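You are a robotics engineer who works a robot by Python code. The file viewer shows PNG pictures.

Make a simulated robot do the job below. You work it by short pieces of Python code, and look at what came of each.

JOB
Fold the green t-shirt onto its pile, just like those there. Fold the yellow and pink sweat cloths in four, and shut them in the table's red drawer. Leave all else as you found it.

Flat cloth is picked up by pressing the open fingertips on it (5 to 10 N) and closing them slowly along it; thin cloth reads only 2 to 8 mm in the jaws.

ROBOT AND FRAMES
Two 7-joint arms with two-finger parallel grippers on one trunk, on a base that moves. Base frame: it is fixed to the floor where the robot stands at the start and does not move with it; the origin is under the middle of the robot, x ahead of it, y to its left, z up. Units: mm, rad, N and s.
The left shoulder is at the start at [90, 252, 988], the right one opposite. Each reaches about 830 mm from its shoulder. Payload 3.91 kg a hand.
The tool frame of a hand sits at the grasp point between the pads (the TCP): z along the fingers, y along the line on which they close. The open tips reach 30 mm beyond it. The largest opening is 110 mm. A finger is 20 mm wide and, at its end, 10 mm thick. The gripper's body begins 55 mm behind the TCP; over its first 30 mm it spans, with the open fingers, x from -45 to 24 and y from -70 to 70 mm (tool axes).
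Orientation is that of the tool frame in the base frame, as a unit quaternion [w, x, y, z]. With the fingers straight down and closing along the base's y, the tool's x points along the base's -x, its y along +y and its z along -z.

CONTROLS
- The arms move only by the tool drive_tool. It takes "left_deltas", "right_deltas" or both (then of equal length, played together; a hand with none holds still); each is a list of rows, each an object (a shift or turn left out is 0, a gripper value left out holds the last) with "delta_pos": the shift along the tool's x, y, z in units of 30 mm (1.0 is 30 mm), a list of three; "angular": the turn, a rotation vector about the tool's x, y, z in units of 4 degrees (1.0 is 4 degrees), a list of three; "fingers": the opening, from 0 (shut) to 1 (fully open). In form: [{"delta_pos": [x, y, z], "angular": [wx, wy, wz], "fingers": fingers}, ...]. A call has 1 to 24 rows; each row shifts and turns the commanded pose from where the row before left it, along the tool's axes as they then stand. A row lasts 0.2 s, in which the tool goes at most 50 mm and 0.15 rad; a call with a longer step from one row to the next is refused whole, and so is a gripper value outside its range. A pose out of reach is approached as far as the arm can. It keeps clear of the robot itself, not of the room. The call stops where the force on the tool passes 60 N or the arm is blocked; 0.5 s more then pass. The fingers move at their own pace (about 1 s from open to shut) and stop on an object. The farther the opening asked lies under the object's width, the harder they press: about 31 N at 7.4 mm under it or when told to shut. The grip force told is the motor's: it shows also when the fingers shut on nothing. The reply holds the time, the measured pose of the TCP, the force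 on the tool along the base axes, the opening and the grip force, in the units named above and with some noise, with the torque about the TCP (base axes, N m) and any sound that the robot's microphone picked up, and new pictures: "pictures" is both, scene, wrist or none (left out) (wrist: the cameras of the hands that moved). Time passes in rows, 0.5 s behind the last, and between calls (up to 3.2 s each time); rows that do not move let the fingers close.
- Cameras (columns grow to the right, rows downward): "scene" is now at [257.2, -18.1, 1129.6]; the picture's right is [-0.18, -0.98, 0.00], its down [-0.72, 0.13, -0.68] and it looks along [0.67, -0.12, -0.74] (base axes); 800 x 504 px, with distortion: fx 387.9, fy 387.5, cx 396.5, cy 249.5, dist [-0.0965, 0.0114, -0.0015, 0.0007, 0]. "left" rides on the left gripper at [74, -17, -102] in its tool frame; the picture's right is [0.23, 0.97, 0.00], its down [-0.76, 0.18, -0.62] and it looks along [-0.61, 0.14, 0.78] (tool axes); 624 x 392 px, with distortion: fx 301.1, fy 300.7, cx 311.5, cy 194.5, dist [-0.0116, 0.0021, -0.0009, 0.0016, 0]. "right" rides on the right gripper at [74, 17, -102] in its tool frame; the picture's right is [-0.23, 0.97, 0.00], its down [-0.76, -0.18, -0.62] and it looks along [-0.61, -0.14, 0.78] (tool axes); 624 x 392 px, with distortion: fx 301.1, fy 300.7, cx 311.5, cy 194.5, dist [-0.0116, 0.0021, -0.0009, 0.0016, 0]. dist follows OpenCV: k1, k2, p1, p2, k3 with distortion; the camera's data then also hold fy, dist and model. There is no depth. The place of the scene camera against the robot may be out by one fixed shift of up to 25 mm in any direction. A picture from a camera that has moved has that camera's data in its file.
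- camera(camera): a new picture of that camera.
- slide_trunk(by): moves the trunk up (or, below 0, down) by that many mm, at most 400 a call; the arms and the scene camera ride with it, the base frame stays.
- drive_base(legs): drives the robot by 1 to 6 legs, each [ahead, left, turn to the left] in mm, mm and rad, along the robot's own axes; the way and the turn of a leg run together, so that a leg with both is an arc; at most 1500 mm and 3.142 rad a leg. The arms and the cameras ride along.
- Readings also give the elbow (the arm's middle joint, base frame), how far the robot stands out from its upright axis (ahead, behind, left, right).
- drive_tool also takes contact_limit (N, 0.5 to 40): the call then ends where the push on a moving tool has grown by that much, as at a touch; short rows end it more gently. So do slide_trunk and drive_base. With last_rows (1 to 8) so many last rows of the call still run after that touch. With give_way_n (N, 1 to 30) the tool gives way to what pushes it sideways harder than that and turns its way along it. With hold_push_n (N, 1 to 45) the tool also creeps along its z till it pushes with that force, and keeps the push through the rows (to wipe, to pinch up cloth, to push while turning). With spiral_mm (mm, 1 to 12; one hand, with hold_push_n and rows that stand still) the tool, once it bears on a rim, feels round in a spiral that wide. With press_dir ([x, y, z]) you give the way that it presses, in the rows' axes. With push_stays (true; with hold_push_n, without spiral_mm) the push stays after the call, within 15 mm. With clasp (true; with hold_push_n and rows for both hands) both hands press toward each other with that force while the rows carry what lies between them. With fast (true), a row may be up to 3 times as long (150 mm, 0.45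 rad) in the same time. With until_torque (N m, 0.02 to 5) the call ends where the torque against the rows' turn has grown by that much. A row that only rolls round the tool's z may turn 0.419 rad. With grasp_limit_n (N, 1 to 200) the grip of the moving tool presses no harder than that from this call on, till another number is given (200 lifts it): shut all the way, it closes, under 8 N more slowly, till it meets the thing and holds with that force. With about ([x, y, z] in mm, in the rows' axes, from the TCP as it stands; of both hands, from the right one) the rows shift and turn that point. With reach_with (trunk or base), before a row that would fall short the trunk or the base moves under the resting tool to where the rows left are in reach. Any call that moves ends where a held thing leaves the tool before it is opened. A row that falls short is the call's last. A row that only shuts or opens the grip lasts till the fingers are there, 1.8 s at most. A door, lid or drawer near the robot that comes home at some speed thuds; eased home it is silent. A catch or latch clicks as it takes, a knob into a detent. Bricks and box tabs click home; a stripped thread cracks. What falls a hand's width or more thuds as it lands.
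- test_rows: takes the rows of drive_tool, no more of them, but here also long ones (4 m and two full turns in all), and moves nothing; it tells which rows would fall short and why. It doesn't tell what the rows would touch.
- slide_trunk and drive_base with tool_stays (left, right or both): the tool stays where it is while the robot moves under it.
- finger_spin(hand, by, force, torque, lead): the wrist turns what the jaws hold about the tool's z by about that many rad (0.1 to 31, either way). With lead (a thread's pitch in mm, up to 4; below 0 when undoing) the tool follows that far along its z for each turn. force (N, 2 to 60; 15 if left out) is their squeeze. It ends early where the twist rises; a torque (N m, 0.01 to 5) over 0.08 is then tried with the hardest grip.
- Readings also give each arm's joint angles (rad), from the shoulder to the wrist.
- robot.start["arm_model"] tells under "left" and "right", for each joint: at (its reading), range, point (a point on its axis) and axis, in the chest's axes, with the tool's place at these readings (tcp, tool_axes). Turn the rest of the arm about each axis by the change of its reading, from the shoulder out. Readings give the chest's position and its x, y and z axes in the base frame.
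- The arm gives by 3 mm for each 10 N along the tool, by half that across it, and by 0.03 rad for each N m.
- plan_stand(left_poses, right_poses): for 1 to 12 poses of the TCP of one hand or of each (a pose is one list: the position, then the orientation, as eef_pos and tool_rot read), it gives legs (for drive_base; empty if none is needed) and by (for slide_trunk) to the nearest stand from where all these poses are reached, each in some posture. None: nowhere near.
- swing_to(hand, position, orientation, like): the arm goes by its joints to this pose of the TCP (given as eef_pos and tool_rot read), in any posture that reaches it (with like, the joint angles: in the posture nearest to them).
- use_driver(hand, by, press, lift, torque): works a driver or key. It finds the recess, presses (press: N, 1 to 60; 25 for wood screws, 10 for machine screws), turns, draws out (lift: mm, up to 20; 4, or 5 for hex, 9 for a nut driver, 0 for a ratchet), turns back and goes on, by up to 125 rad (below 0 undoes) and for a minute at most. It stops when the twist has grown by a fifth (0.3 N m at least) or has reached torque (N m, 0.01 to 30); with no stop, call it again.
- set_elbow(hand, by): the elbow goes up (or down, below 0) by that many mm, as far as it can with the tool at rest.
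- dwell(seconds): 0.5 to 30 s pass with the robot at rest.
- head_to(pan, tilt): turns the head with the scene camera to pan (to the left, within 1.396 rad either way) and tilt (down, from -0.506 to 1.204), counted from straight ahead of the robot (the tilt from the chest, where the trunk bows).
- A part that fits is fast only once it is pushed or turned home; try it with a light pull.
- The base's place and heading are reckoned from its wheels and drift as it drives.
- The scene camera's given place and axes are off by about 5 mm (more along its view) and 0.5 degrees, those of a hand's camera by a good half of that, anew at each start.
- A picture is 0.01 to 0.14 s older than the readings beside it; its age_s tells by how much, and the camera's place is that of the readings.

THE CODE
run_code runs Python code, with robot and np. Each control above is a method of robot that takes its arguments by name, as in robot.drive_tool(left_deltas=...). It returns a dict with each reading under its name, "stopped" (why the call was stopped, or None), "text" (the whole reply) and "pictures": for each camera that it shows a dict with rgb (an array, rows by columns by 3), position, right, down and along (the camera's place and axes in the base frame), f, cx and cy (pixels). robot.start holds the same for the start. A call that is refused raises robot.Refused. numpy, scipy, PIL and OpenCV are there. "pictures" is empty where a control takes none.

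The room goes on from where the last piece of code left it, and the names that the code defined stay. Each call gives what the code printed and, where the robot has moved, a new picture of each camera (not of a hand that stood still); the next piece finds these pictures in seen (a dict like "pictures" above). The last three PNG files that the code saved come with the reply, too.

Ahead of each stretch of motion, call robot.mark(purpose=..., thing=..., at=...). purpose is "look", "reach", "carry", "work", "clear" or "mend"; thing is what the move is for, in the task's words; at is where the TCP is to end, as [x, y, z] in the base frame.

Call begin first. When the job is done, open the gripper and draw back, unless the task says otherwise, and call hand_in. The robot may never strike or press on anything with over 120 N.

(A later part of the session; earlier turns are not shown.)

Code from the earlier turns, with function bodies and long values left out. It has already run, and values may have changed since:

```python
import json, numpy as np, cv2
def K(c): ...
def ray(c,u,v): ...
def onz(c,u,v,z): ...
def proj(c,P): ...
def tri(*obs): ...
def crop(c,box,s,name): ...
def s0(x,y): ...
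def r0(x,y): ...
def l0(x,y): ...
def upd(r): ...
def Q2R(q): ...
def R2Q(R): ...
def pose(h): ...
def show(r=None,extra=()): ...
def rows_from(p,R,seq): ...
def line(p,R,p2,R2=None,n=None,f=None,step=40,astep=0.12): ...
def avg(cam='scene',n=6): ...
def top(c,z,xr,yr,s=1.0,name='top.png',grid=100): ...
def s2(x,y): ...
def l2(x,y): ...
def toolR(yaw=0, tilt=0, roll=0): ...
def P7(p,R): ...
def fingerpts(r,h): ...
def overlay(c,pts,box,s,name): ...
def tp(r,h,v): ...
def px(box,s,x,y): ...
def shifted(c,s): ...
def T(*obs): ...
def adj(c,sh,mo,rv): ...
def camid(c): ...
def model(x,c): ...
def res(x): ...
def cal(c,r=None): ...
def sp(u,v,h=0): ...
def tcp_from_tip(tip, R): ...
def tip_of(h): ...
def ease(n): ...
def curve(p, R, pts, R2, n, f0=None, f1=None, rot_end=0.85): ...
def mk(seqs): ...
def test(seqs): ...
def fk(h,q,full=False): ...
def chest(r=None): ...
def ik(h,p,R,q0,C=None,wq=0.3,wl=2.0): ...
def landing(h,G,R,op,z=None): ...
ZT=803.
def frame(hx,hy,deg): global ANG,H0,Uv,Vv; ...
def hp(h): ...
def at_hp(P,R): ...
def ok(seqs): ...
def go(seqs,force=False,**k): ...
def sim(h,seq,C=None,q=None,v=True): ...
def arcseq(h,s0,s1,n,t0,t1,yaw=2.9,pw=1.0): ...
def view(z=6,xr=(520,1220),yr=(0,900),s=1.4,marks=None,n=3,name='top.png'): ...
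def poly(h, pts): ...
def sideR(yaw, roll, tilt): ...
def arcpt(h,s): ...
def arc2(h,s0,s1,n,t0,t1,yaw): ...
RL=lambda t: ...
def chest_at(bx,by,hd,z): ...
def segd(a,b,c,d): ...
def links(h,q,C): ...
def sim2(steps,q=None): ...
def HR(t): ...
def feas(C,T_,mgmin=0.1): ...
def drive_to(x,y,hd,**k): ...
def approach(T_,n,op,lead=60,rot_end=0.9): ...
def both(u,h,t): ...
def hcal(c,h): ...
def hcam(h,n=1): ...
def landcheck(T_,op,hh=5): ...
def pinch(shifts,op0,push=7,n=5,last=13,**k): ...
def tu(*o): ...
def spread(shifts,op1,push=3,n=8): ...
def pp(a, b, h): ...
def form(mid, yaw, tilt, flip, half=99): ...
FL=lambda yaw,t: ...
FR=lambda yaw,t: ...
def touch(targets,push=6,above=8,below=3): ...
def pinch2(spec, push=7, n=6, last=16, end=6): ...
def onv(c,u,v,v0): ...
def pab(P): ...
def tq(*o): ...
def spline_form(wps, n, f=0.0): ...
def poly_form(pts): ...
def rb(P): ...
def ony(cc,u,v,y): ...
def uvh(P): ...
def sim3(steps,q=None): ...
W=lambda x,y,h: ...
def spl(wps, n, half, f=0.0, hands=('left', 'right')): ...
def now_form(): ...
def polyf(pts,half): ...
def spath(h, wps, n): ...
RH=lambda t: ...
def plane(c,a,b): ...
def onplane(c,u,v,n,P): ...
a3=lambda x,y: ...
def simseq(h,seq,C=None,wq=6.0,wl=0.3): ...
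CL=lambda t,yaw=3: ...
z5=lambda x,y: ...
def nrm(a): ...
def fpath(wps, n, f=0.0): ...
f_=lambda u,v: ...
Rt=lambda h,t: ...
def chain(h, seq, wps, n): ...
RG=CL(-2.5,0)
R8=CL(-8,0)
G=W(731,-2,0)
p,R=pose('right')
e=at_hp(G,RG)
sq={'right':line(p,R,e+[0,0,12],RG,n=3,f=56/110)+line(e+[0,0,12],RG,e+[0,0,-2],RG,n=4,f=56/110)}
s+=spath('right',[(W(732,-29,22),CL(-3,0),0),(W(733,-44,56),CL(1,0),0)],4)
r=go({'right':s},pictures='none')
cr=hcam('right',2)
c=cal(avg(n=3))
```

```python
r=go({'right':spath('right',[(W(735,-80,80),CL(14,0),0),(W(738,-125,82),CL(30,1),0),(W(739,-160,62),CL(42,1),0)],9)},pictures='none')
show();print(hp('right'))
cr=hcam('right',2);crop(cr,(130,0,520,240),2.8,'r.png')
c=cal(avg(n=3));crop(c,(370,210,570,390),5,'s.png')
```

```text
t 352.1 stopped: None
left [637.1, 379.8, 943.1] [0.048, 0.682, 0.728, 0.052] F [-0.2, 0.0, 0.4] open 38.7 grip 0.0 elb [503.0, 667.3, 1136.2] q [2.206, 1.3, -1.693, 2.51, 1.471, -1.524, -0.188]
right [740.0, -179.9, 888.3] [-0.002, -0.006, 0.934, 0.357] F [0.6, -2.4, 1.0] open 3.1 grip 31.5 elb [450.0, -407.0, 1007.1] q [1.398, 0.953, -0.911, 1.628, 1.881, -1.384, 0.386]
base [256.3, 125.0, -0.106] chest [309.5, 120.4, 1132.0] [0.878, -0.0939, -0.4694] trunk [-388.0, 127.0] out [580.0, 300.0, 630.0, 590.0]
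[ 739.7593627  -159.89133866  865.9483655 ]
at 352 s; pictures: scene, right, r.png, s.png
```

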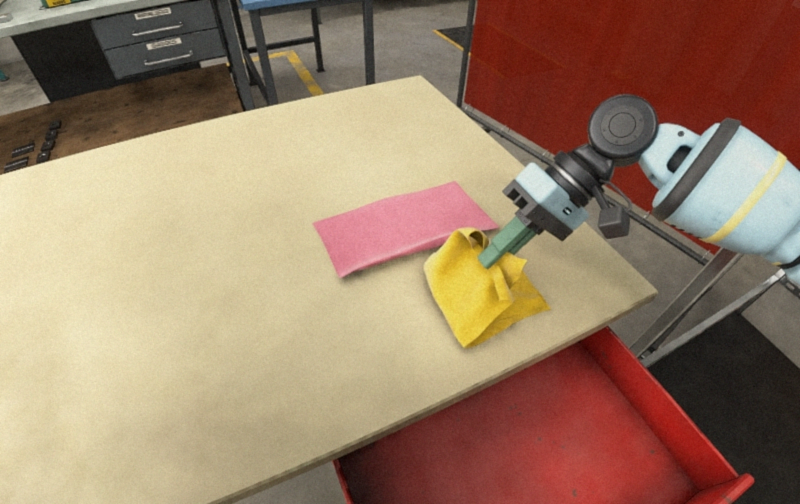

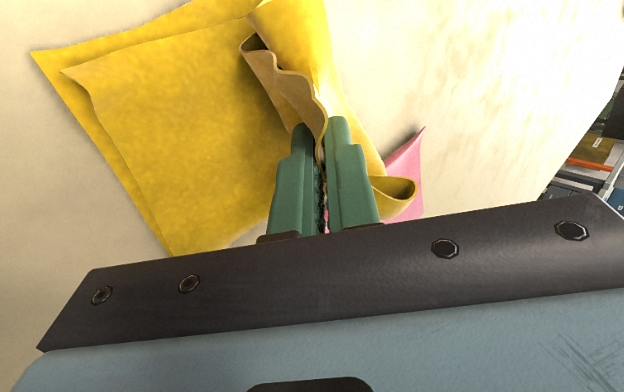

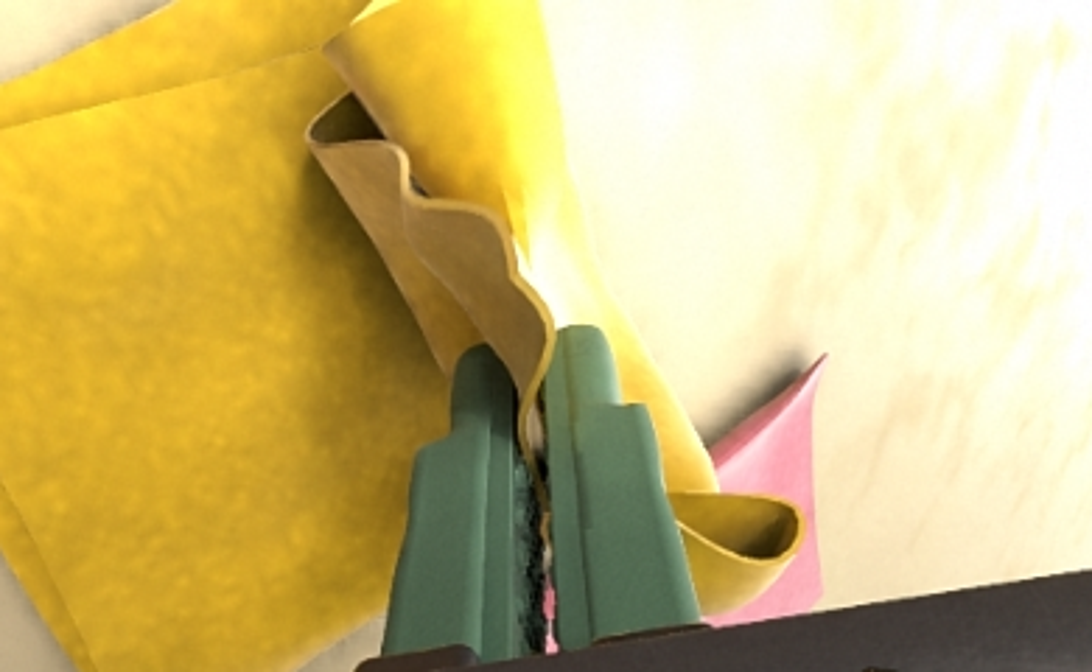

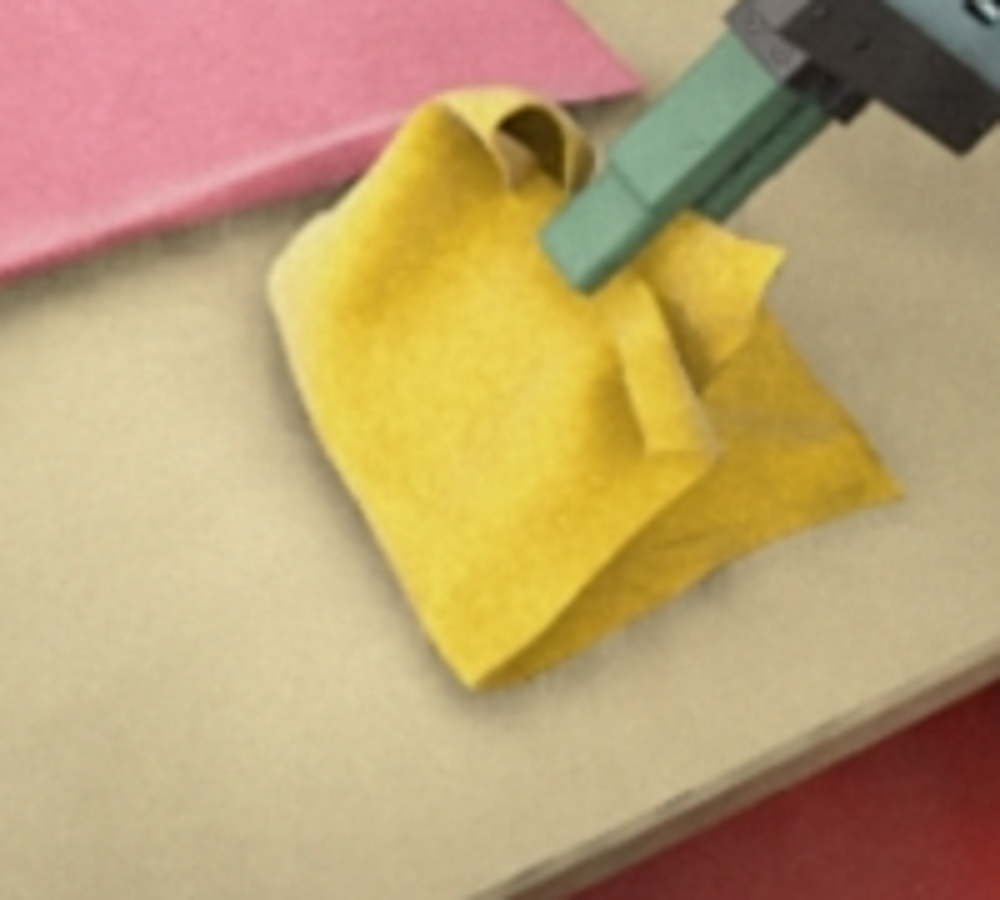

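```python
g=lambda u,v:(370+u/5,210+v/5)
print('fold near',onz(c,*g(470,685),ZT+5).round(),'fold far',[onz(c,*g(270,285),ZT+hh).round() for hh in(12,25)],'mid',onz(c,*g(350,490),ZT+8).round())
print('end',[onz(cr,u,v,ZT+3).round() for u,v in[(30,51),(62,70),(100,160),(125,168),(165,256)]])
print('held far corner',tri((c,*g(470,95)),(cr,130+803/2.8,520/2.8)),'inner corner',tri((c,*g(783,252)),(cr,130+515/2.8,275/2.8)))
```

```text
fold near [667. -98. 808.] fold far [array([ 799., -102.,  815.]), array([790., -97., 828.])] mid [729. -94. 811.]
end [array([ 673., -243.,  806.]), array([ 682., -237.,  806.]), array([ 721., -246.,  806.]), array([ 729., -239.,  806.]), array([ 788., -250.,  806.])]
held far corner (array([ 769.7, -138. ,  905.1]), [2.4, 2.4]) inner corner (array([ 701.8, -187. ,  901.5]), [0.4, 0.4])
at 352 s; pictures: none, as the robot has not moved
```

```python
R=CL(46,0);P=W(740,-199,15)
s=spath('right',[(W(740,-184,38),CL(45,0),0),(P,R,0)],4)
z=R.apply([0,0,1]);y=R.apply([0,1,0]);y=y*np.sign(y[2])
s+=[(at_hp(P+y*(o-3)/2,R),R,o/110) for o in(12,21,30)]
r=go({'right':s},pictures='none')
cr=hcam('right',2);crop(cr,(130,0,520,240),2.8,'r.png')
c=cal(avg(n=3));crop(c,(400,210,600,390),5,'s.png');print(hp('right'))
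```

```text
[ 739.06608924 -189.76321294  827.31944386]
at 354 s; pictures: scene, right, r.png, s.png
```

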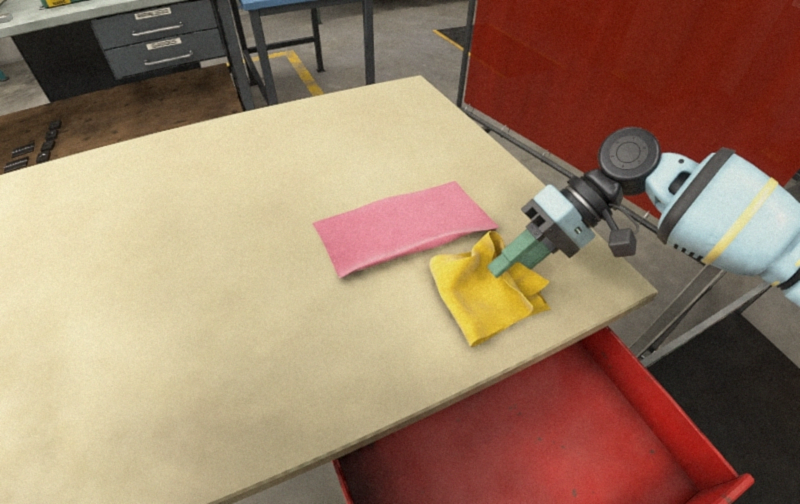

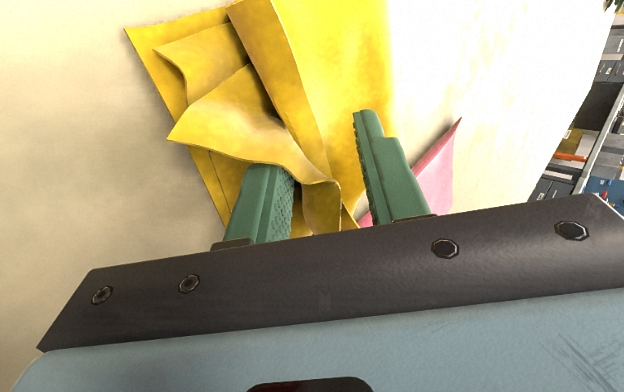

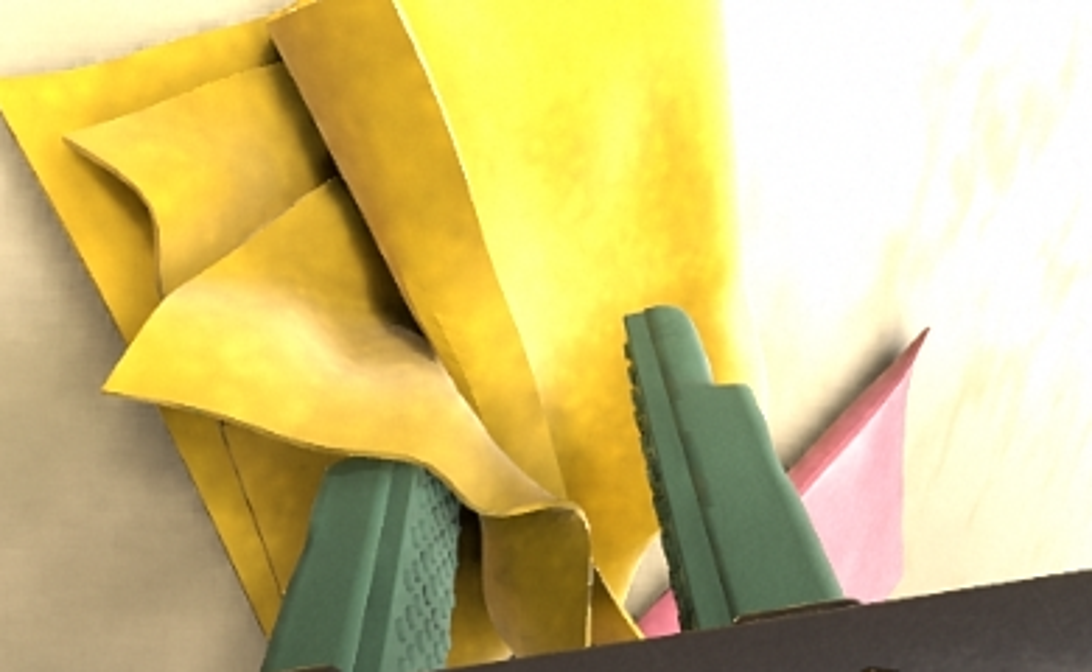

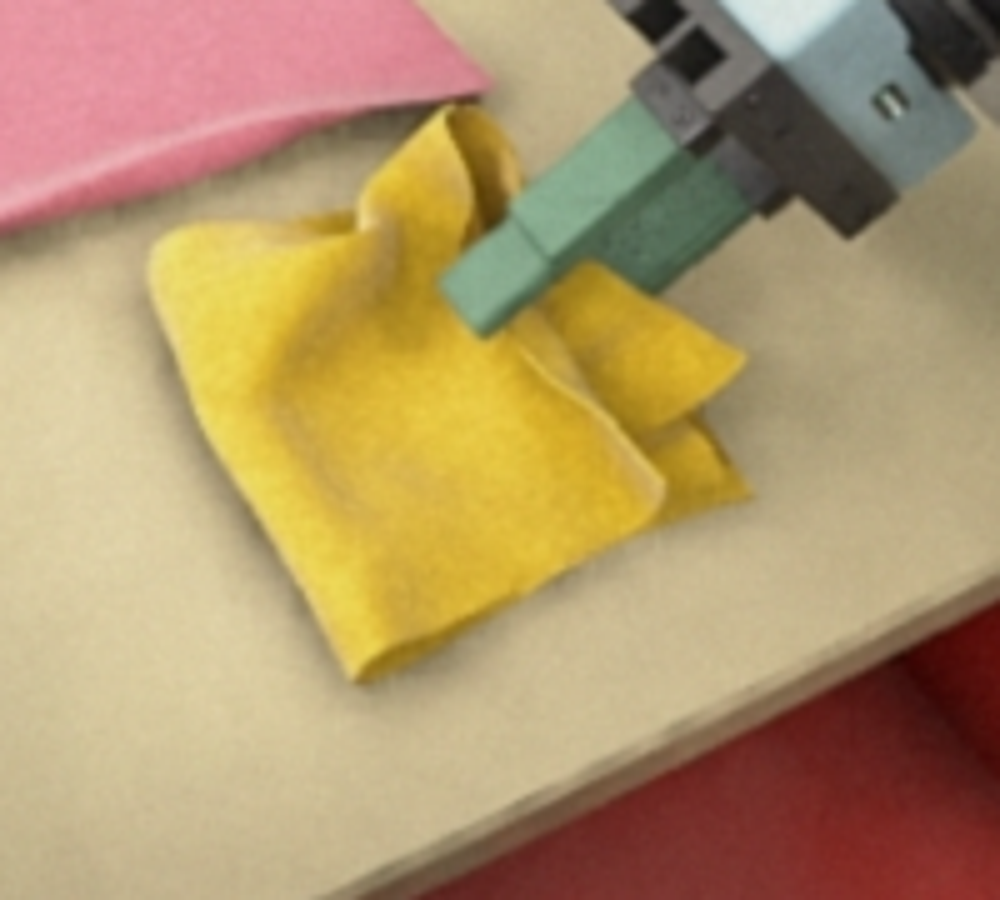

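```python
robot.mark(purpose='clear',thing='yellow sweat cloth',at=[740,-290,880])
r=go({'right':spath('right',[(W(740,-208,19),CL(22,0),30/110),(W(741,-240,15),CL(9,0),30/110),(W(742,-275,16),CL(6,0),30/110),(W(742,-295,45),CL(6,0),30/110)],11)},pictures='none')
cr=hcam('right',2);crop(cr,(230,0,620,240),2.8,'r.png')
c=cal(avg(n=4));crop(c,(400,210,600,390),5,'s.png');print(hp('right'));top(c,ZT+8,(620,900),(-320,-40),3.2,'top.png',50)
```

```text
[ 742.45353637 -294.8256471   848.6684627 ]
at 357 s; pictures: scene, right, r.png, s.png, top.png
```

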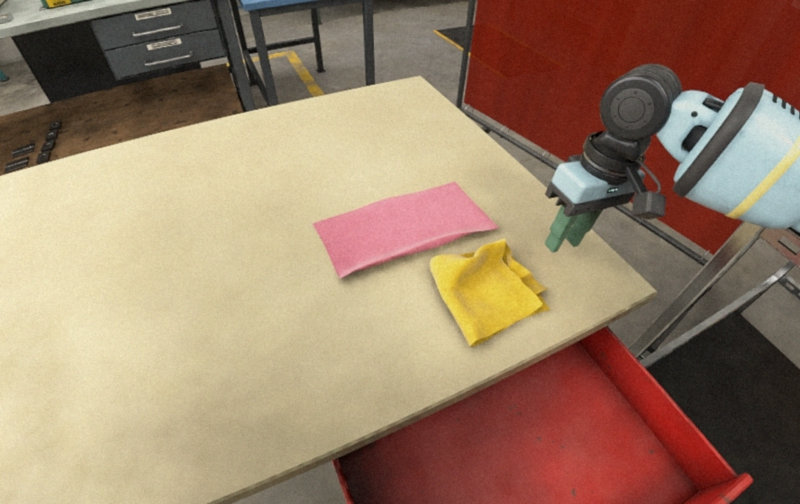

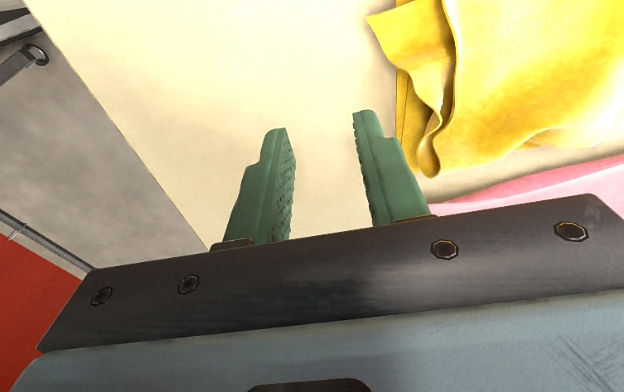

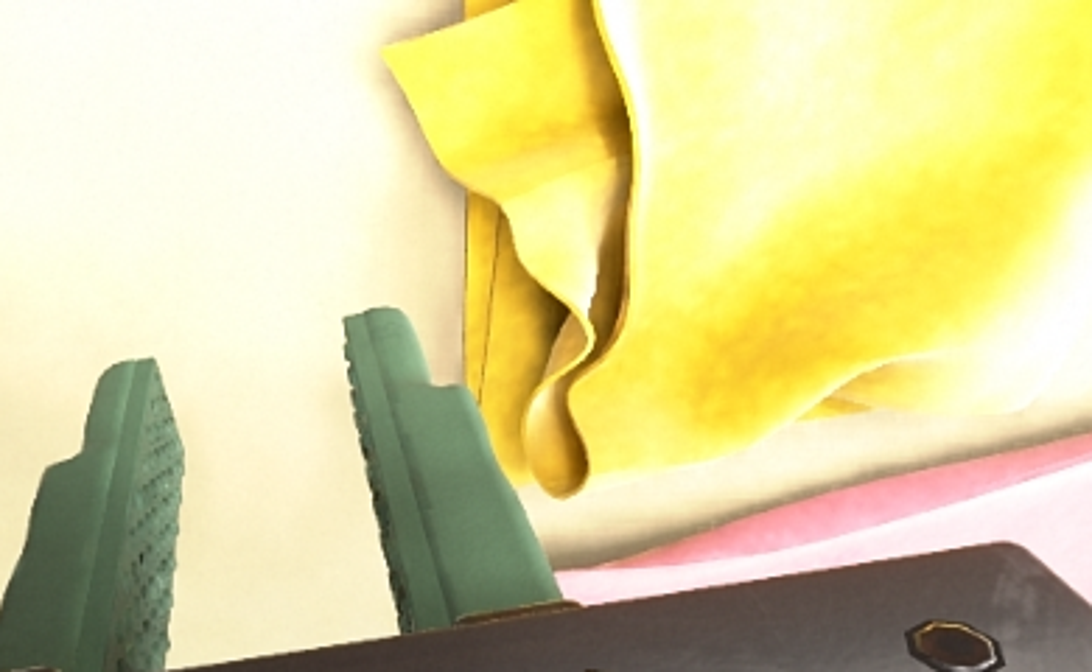

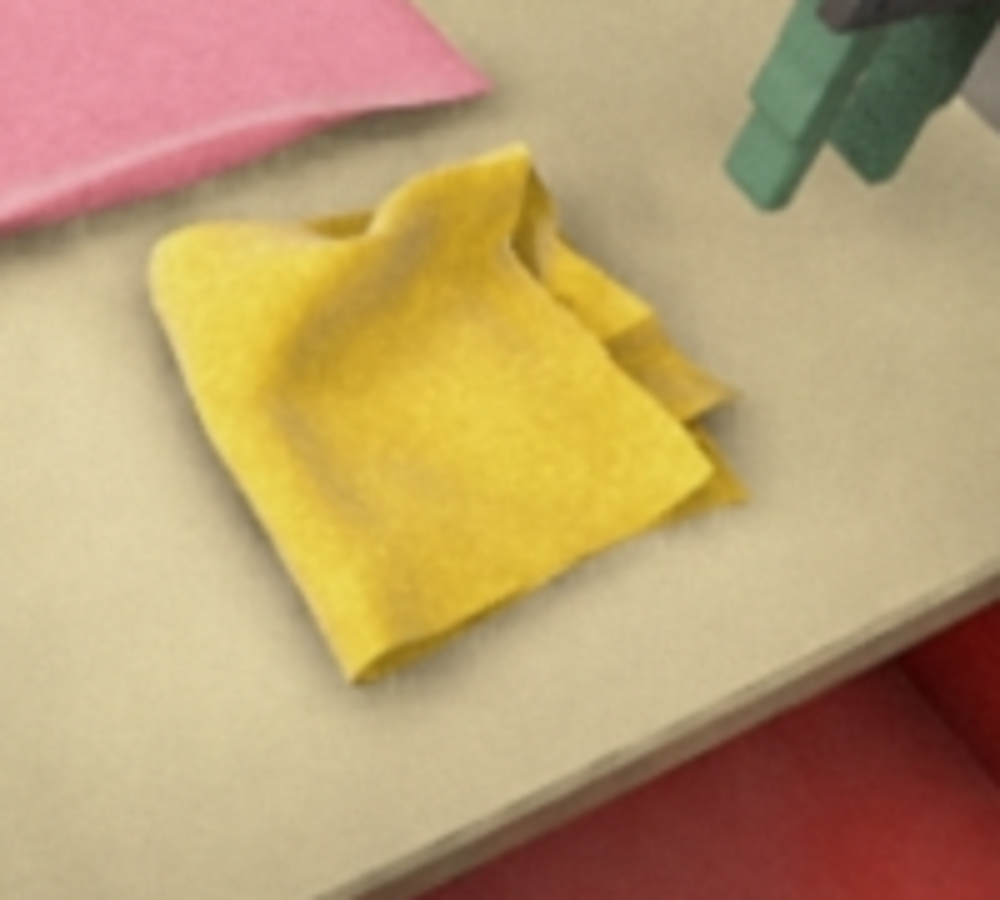

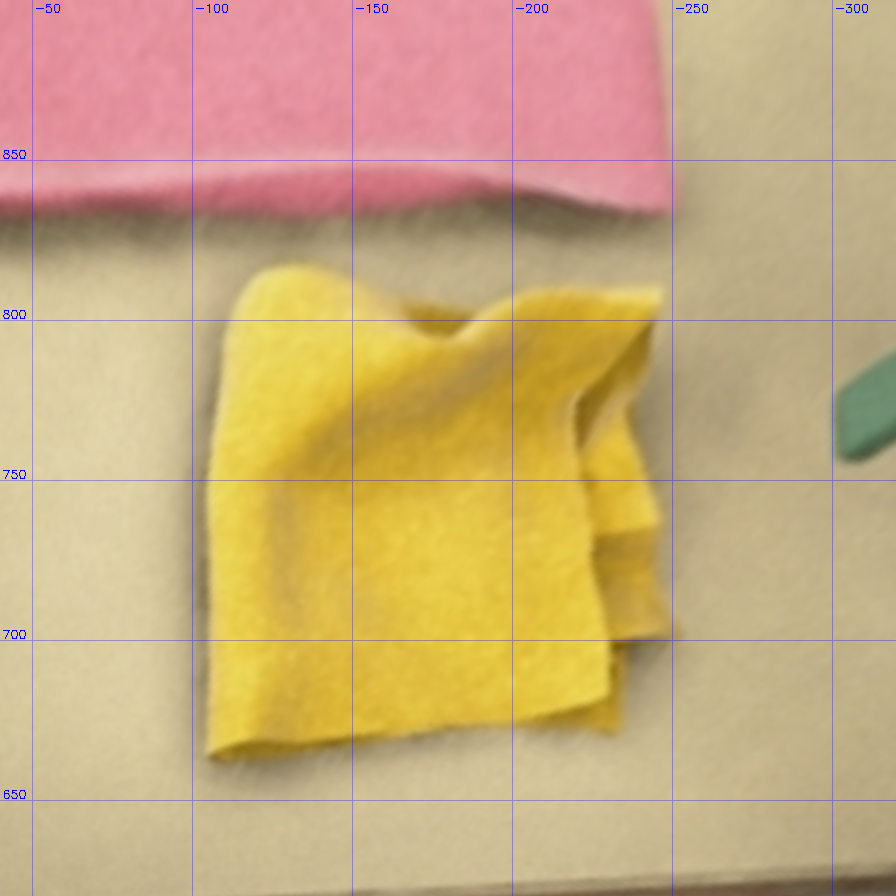

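```python
print('left wall top',[onz(c,u,v,752).round() for u,v in[(338,463),(350,502)]],'right wall top',[onz(c,u,v,752).round() for u,v in[(608,328),(660,392),(735,482)]])
print('right floor line',[onz(c,u,v,680).round() for u,v in[(582,345),(640,415),(705,490)]])
print('table edge',[onz(c,u,v,ZT).round() for u,v in[(212,502),(340,443),(480,378),(654,292)]])
C=chest()
A_=lambda x,y,z:np.array([x,y,z],float)
st=[('pinchfold',C,{'right':(W(735,-125,0),CL(-4,1))}),('lift',C,{'right':(W(725,-135,130),CL(0,1))}),('mid',C,{'right':(W(620,-20,135),CL(3,3))}),('over',C,{'right':(W(528,45,110),CL(4,3))}),
    ('d',C,{'right':(A_(525,55,850),CL(6,3))}),('in',C,{'right':(A_(522,50,800),CL(10,3))}),('2',C,{'right':(A_(522,20,765),CL(18,3))}),('3',C,{'right':(A_(524,-18,726),CL(28,3))}),('lay',C,{'right':(A_(526,-50,697),CL(40,3))}),
    ('out',C,{'right':(A_(526,-85,745),CL(30,3))}),('out2',C,{'right':(A_(545,-85,800),CL(15,3))}),('out3',C,{'right':(A_(590,-70,860),CL(5,3))})]
q=sim3(st)
```

```text
left wall top [array([607.,  92., 752.]), array([562.,  92., 752.])] right wall top [array([ 633., -338.,  752.]), array([ 522., -338.,  752.]), array([ 390., -343.,  752.])]
right floor line [array([ 646., -332.,  680.]), array([ 513., -340.,  680.]), array([ 390., -353.,  680.])]
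table edge [array([602., 224., 803.]), array([614.,  82., 803.]), array([624., -99., 803.]), array([ 637., -406.,  803.])]
pinchfold | r err0 mg0.31 q[ 1.6  0.7 -1.3  1.8  1.2 -1.7  0.9] elb[ 533. -343. 1012.]
lift | r err0 mg0.21 q[ 1.9  0.8 -1.2  1.9  1.5 -1.8  1. ] elb[ 534. -368. 1086.]
mid | r err0 mg0.29 q[ 1.9  0.6 -1.3  2.2  1.6 -1.7  1.4] elb[ 568. -330. 1099.]
over | r err0 mg0.08 q[ 2.   0.4 -1.5  2.4  1.5 -1.6  1.9] elb[ 604. -268. 1097.]
d | r err0 mg0.10 q[ 1.9  0.4 -1.6  2.4  1.3 -1.5  1.9] elb[ 598. -268. 1062.]
in | r err0 mg0.11 q[ 1.8  0.5 -1.7  2.4  1.1 -1.4  1.8] elb[ 577. -292. 1029.]
2 | r err0 mg0.10 q[ 1.7  0.7 -1.8  2.4  1.  -1.2  1.6] elb[ 523. -354. 1013.]
3 | r err0 mg0.18 q[ 1.5  1.  -1.8  2.3  1.  -0.9  1.3] elb[ 455. -406. 1013.]
lay | r err0 mg0.35 q[ 1.4  1.1 -1.8  2.2  1.4 -0.6  0.7] elb[ 406. -429. 1015.]
out | r err0 mg0.17 q[ 1.5  1.2 -1.7  2.3  1.3 -0.8  0.9] elb[ 389. -445. 1047.]
out2 | r err0 mg0.06 q[ 1.7  1.1 -1.7  2.5  1.2 -1.2  1.2] elb[ 441. -428. 1060.]
out3 | r err0 mg0.14 q[ 1.9  0.9 -1.6  2.4  1.4 -1.5  1.4] elb[ 513. -388. 1092.]
at 357 s; pictures: none, as the robot has not moved
```

```python
G=W(734,-121,0);RG=CL(-4,1)
robot.mark(purpose='reach',thing='yellow sweat cloth',at=at_hp(G,RG).round().tolist())
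r=go({'right':spath('right',[(W(739,-220,62),CL(2,1),38/110),(W(735,-140,56),CL(-3,1),48/110),(G+[0,0,40],RG,48/110)],9)},pictures='none');show()
landcheck({'right':(G,RG)},48,6)
```

```text
t 359.0 stopped: None
left [637.2, 379.8, 942.9] [0.048, 0.682, 0.728, 0.052] F [-0.2, 0.1, 0.5] open 38.7 grip 0.1 elb [503.1, 667.1, 1137.0] q [2.204, 1.3, -1.695, 2.51, 1.47, -1.522, -0.188]
right [735.1, -118.7, 871.3] [0.001, -0.008, 0.999, -0.035] F [-0.2, -0.3, 0.0] open 47.2 grip 0.1 elb [540.1, -342.0, 1023.1] q [1.656, 0.665, -1.232, 1.824, 1.243, -1.78, 0.953]
base [256.3, 125.0, -0.106] chest [309.9, 120.3, 1132.7] [0.8782, -0.094, -0.4689] trunk [-388.0, 127.0] out [540.0, 300.0, 630.0, 510.0]
at 359 s; pictures: scene, right, a.png
```

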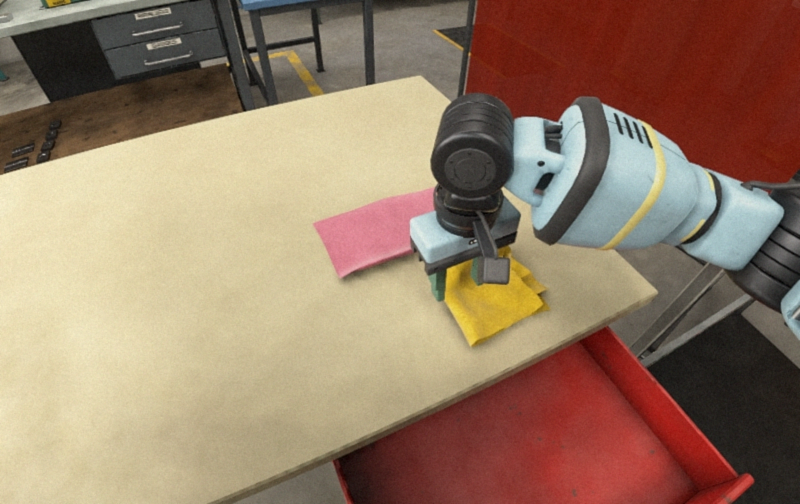

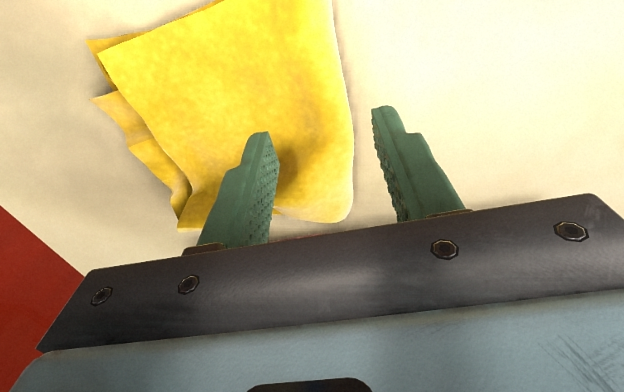

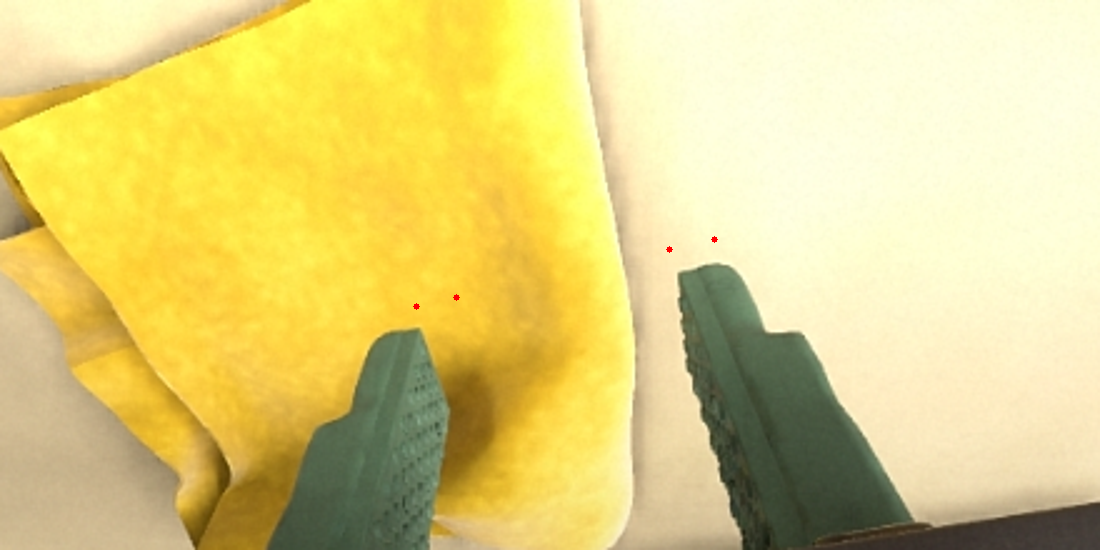

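```python
r=touch({'right':(G+[-2,-3,2],CL(-3,1))},push=8,above=10,below=3)
r=pinch2({'right':(np.array([0,-1.,0]),CL(-4,1))},push=8,n=6,last=18,end=12)
show();print(hp('right'))
cr=hcam('right',2);crop(cr,(130,0,480,240),3,'r.png')
c=cal(avg(n=3));crop(c,(400,210,600,390),5,'s.png')
```

```text
{'right': (array([ 731.1, -124.3,    1.5]), [-1.8, -0.6, 7.4])}
t 364.5 stopped: None
left [636.8, 380.1, 943.1] [0.048, 0.682, 0.728, 0.052] F [-0.1, 0.2, 0.4] open 38.7 grip 0.0 elb [503.1, 667.1, 1137.0] q [2.204, 1.3, -1.695, 2.51, 1.47, -1.522, -0.188]
right [731.2, -139.1, 835.3] [0.0, -0.009, 1.0, -0.03] F [-0.6, 1.2, 8.5] open 4.0 grip 30.2 elb [522.0, -354.0, 1007.9] q [1.583, 0.717, -1.241, 1.813, 1.192, -1.703, 0.895]
base [256.3, 125.0, -0.106] chest [308.9, 120.4, 1132.6] [0.8785, -0.0941, -0.4684] trunk [-388.0, 127.0] out [540.0, 300.0, 630.0, 520.0]
[ 731.21618412 -140.89823593  805.35394708]
at 365 s; pictures: scene, right, r.png, s.png
```

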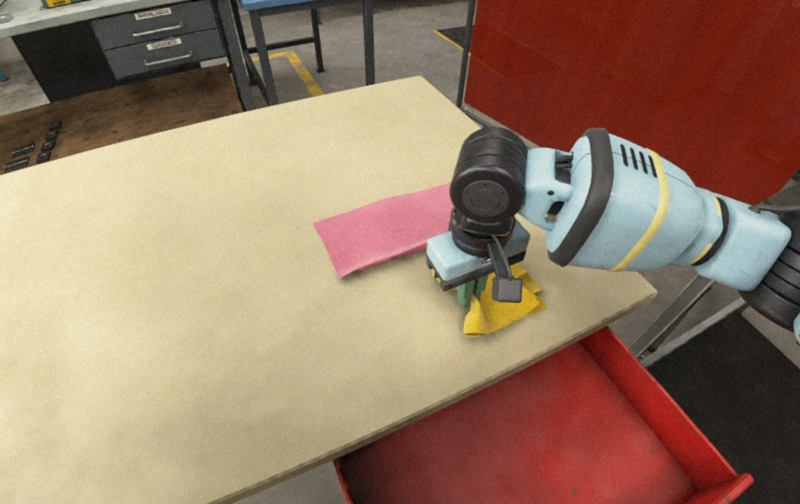

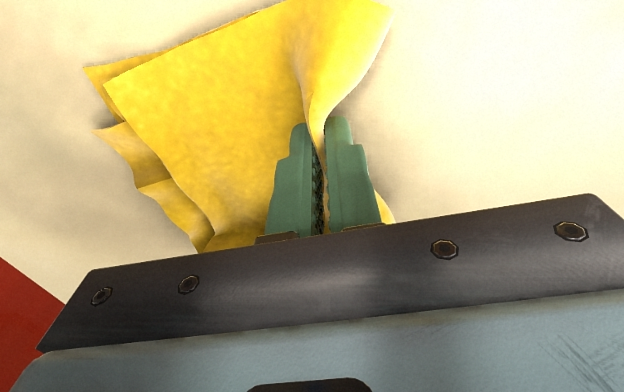

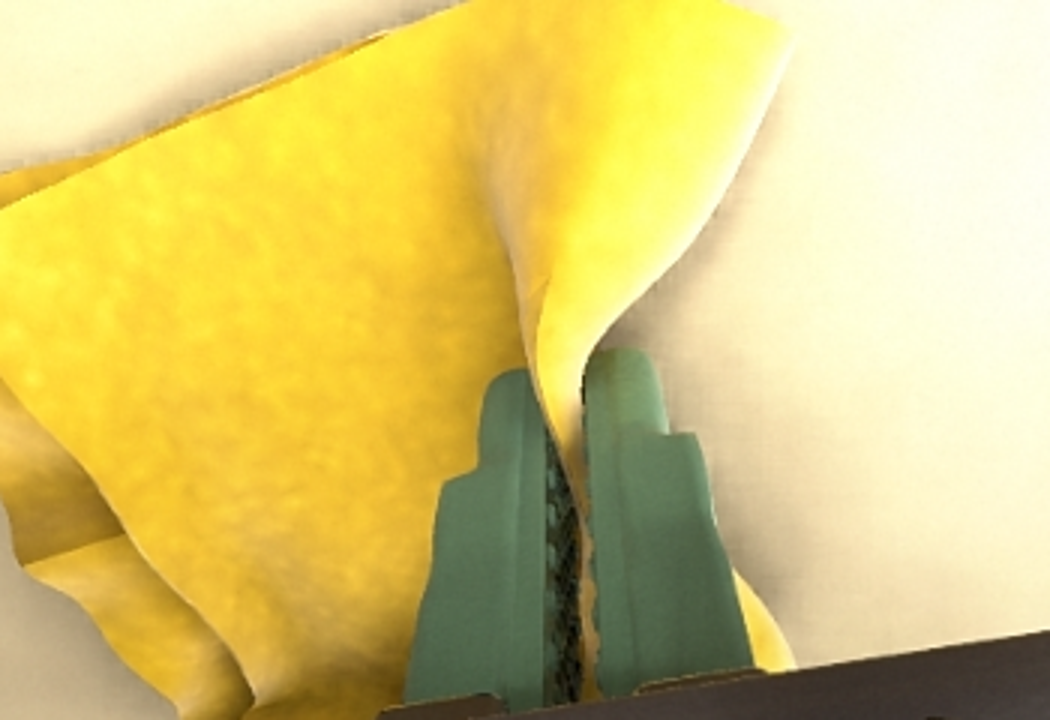

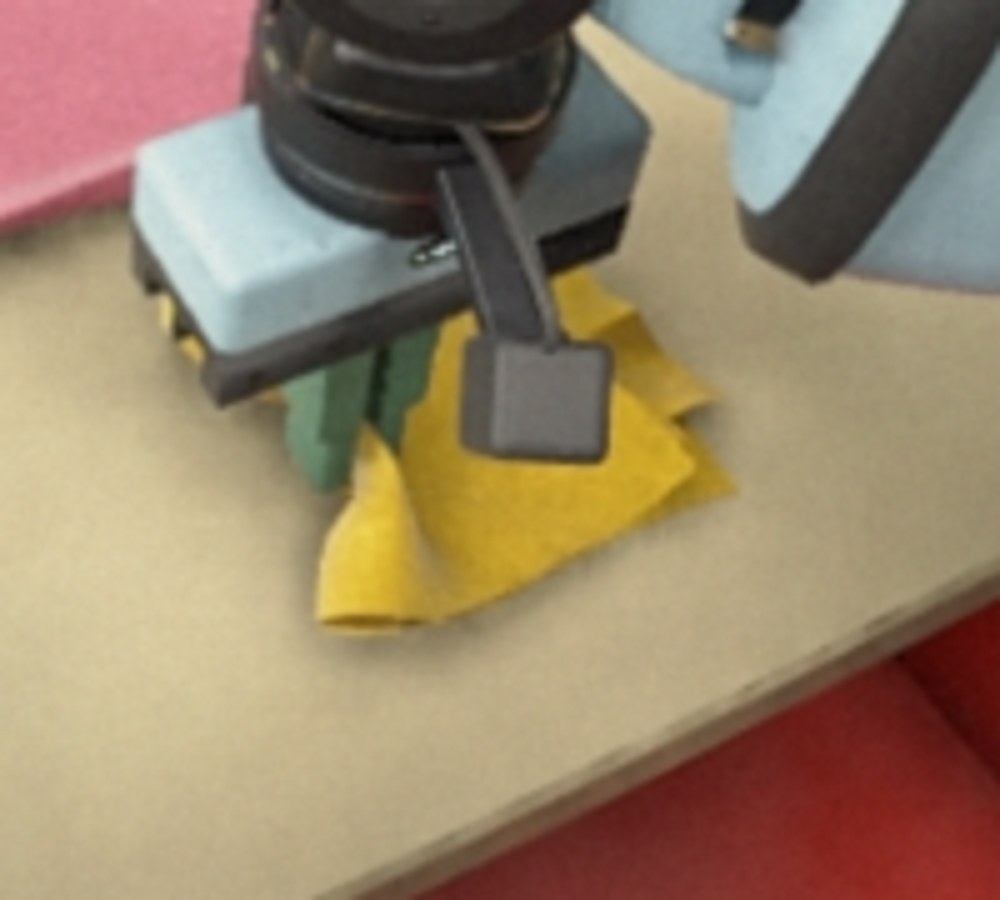

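```python
robot.mark(purpose='carry',thing='yellow sweat cloth',at=[526,-69,720])
r=go({'right':spath('right',[(W(731,-146,30),CL(-3,1),0),(W(730,-165,76),CL(-2,1),0)],5)},pictures='none')
show();print(hp('right'))
cr=hcam('right',2);crop(cr,(130,0,480,240),3,'r.png')
c=cal(avg(n=3));crop(c,(420,200,620,380),5,'s.png')
```

```text
t 366.0 stopped: None
left [637.1, 379.8, 943.0] [0.048, 0.682, 0.728, 0.052] F [-0.1, 0.1, 0.2] open 38.7 grip 0.0 elb [503.1, 667.1, 1137.0] q [2.204, 1.3, -1.695, 2.51, 1.47, -1.522, -0.188]
right [729.5, -164.6, 905.6] [-0.001, -0.008, 1.0, -0.02] F [0.2, -0.4, 0.1] open 3.8 grip 29.8 elb [515.8, -372.2, 1037.9] q [1.669, 0.785, -1.145, 1.861, 1.321, -1.813, 0.866]
base [256.3, 125.0, -0.106] chest [309.3, 120.3, 1132.7] [0.8782, -0.0939, -0.4689] trunk [-387.0, 127.0] out [550.0, 300.0, 630.0, 540.0]
[ 729.44962343 -165.79992204  875.62404882]
at 367 s; pictures: scene, right, r.png, s.png
```

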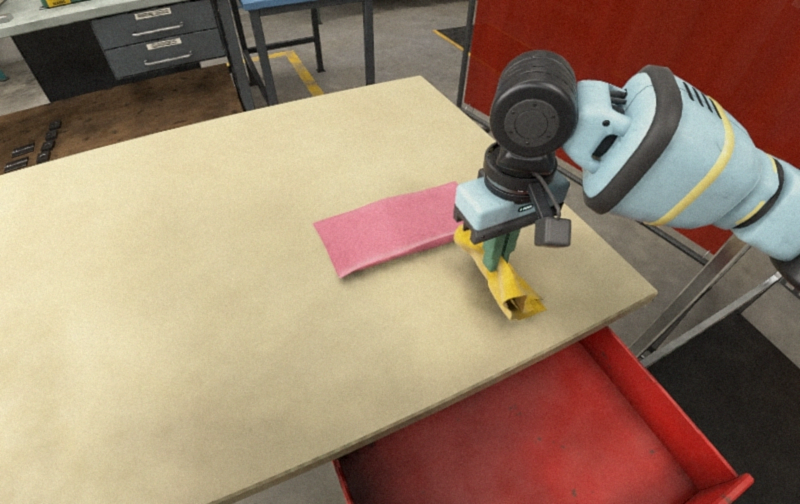

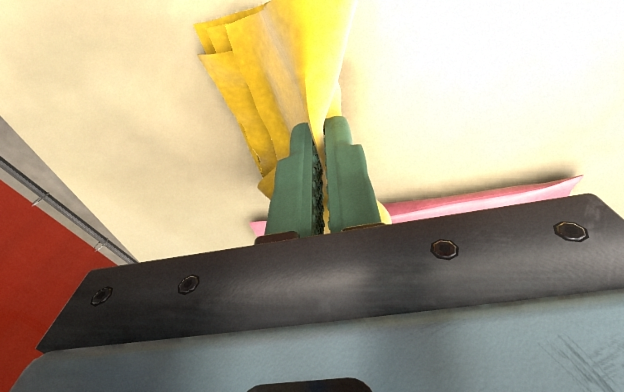

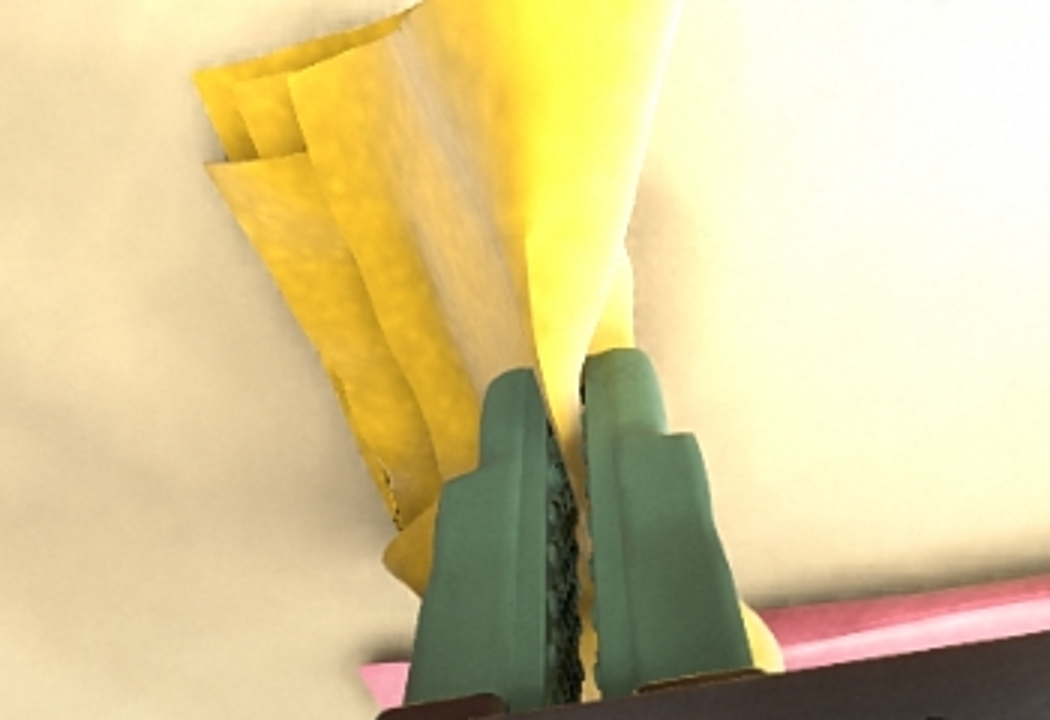

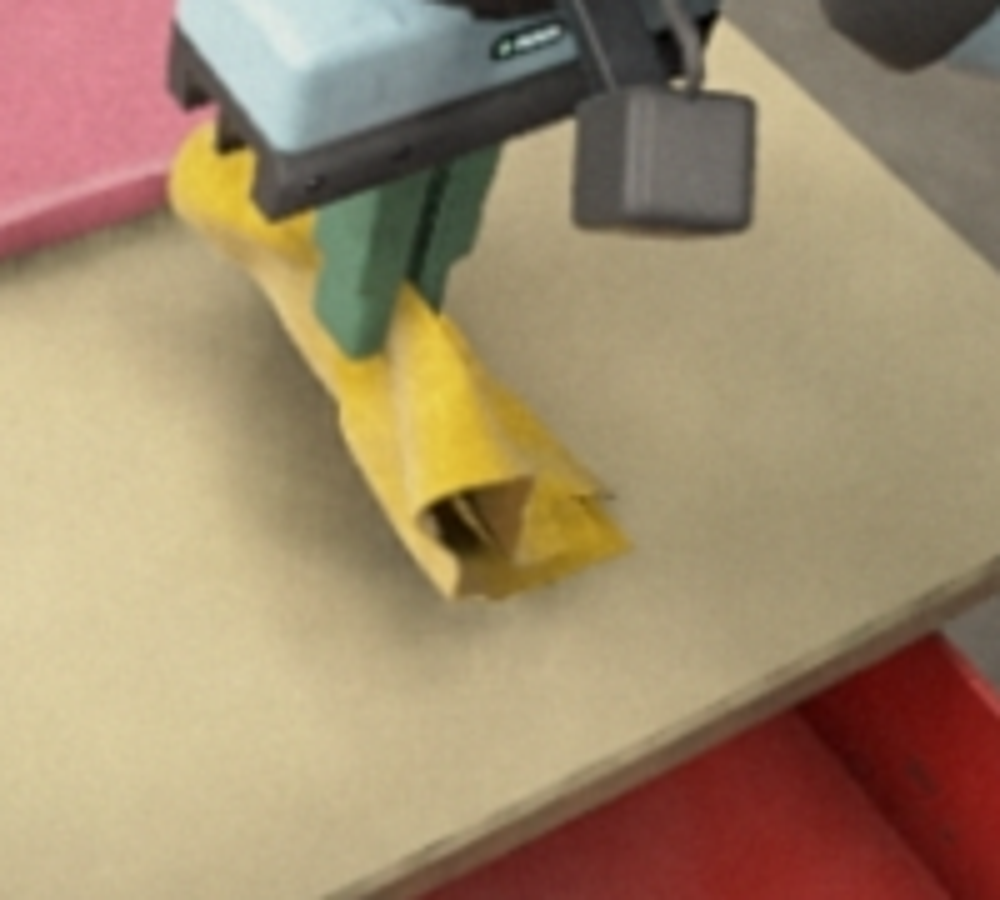

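```python
r=go({'right':spath('right',[(W(722,-172,115),CL(-1,1),0),(W(680,-140,138),CL(0,2),0)],6)},pictures='none')
show();print(hp('right'))
cr=hcam('right',1);crop(cr,(130,0,480,240),3,'r.png')
c=cal(avg(n=2));crop(c,(420,200,640,400),4.5,'s.png')
```

```text
t 371.9 stopped: None
left [637.2, 379.7, 942.9] [0.048, 0.682, 0.728, 0.052] F [0.1, 0.0, 0.3] open 38.7 grip 0.1 elb [503.1, 667.1, 1137.0] q [2.203, 1.3, -1.696, 2.51, 1.468, -1.522, -0.188]
right [679.9, -139.6, 970.6] [-0.001, -0.019, 1.0, 0.003] F [0.1, -0.3, -0.3] open 3.8 grip 30.0 elb [512.0, -388.0, 1085.1] q [1.852, 0.85, -1.203, 2.058, 1.552, -1.819, 1.037]
base [256.3, 125.0, -0.106] chest [309.2, 120.2, 1133.1] [0.8786, -0.0939, -0.4683] trunk [-387.0, 127.0] out [490.0, 300.0, 630.0, 560.0]
[ 679.83660352 -139.42120633  940.60059978]
at 373 s; pictures: scene, right, r.png, s.png
```

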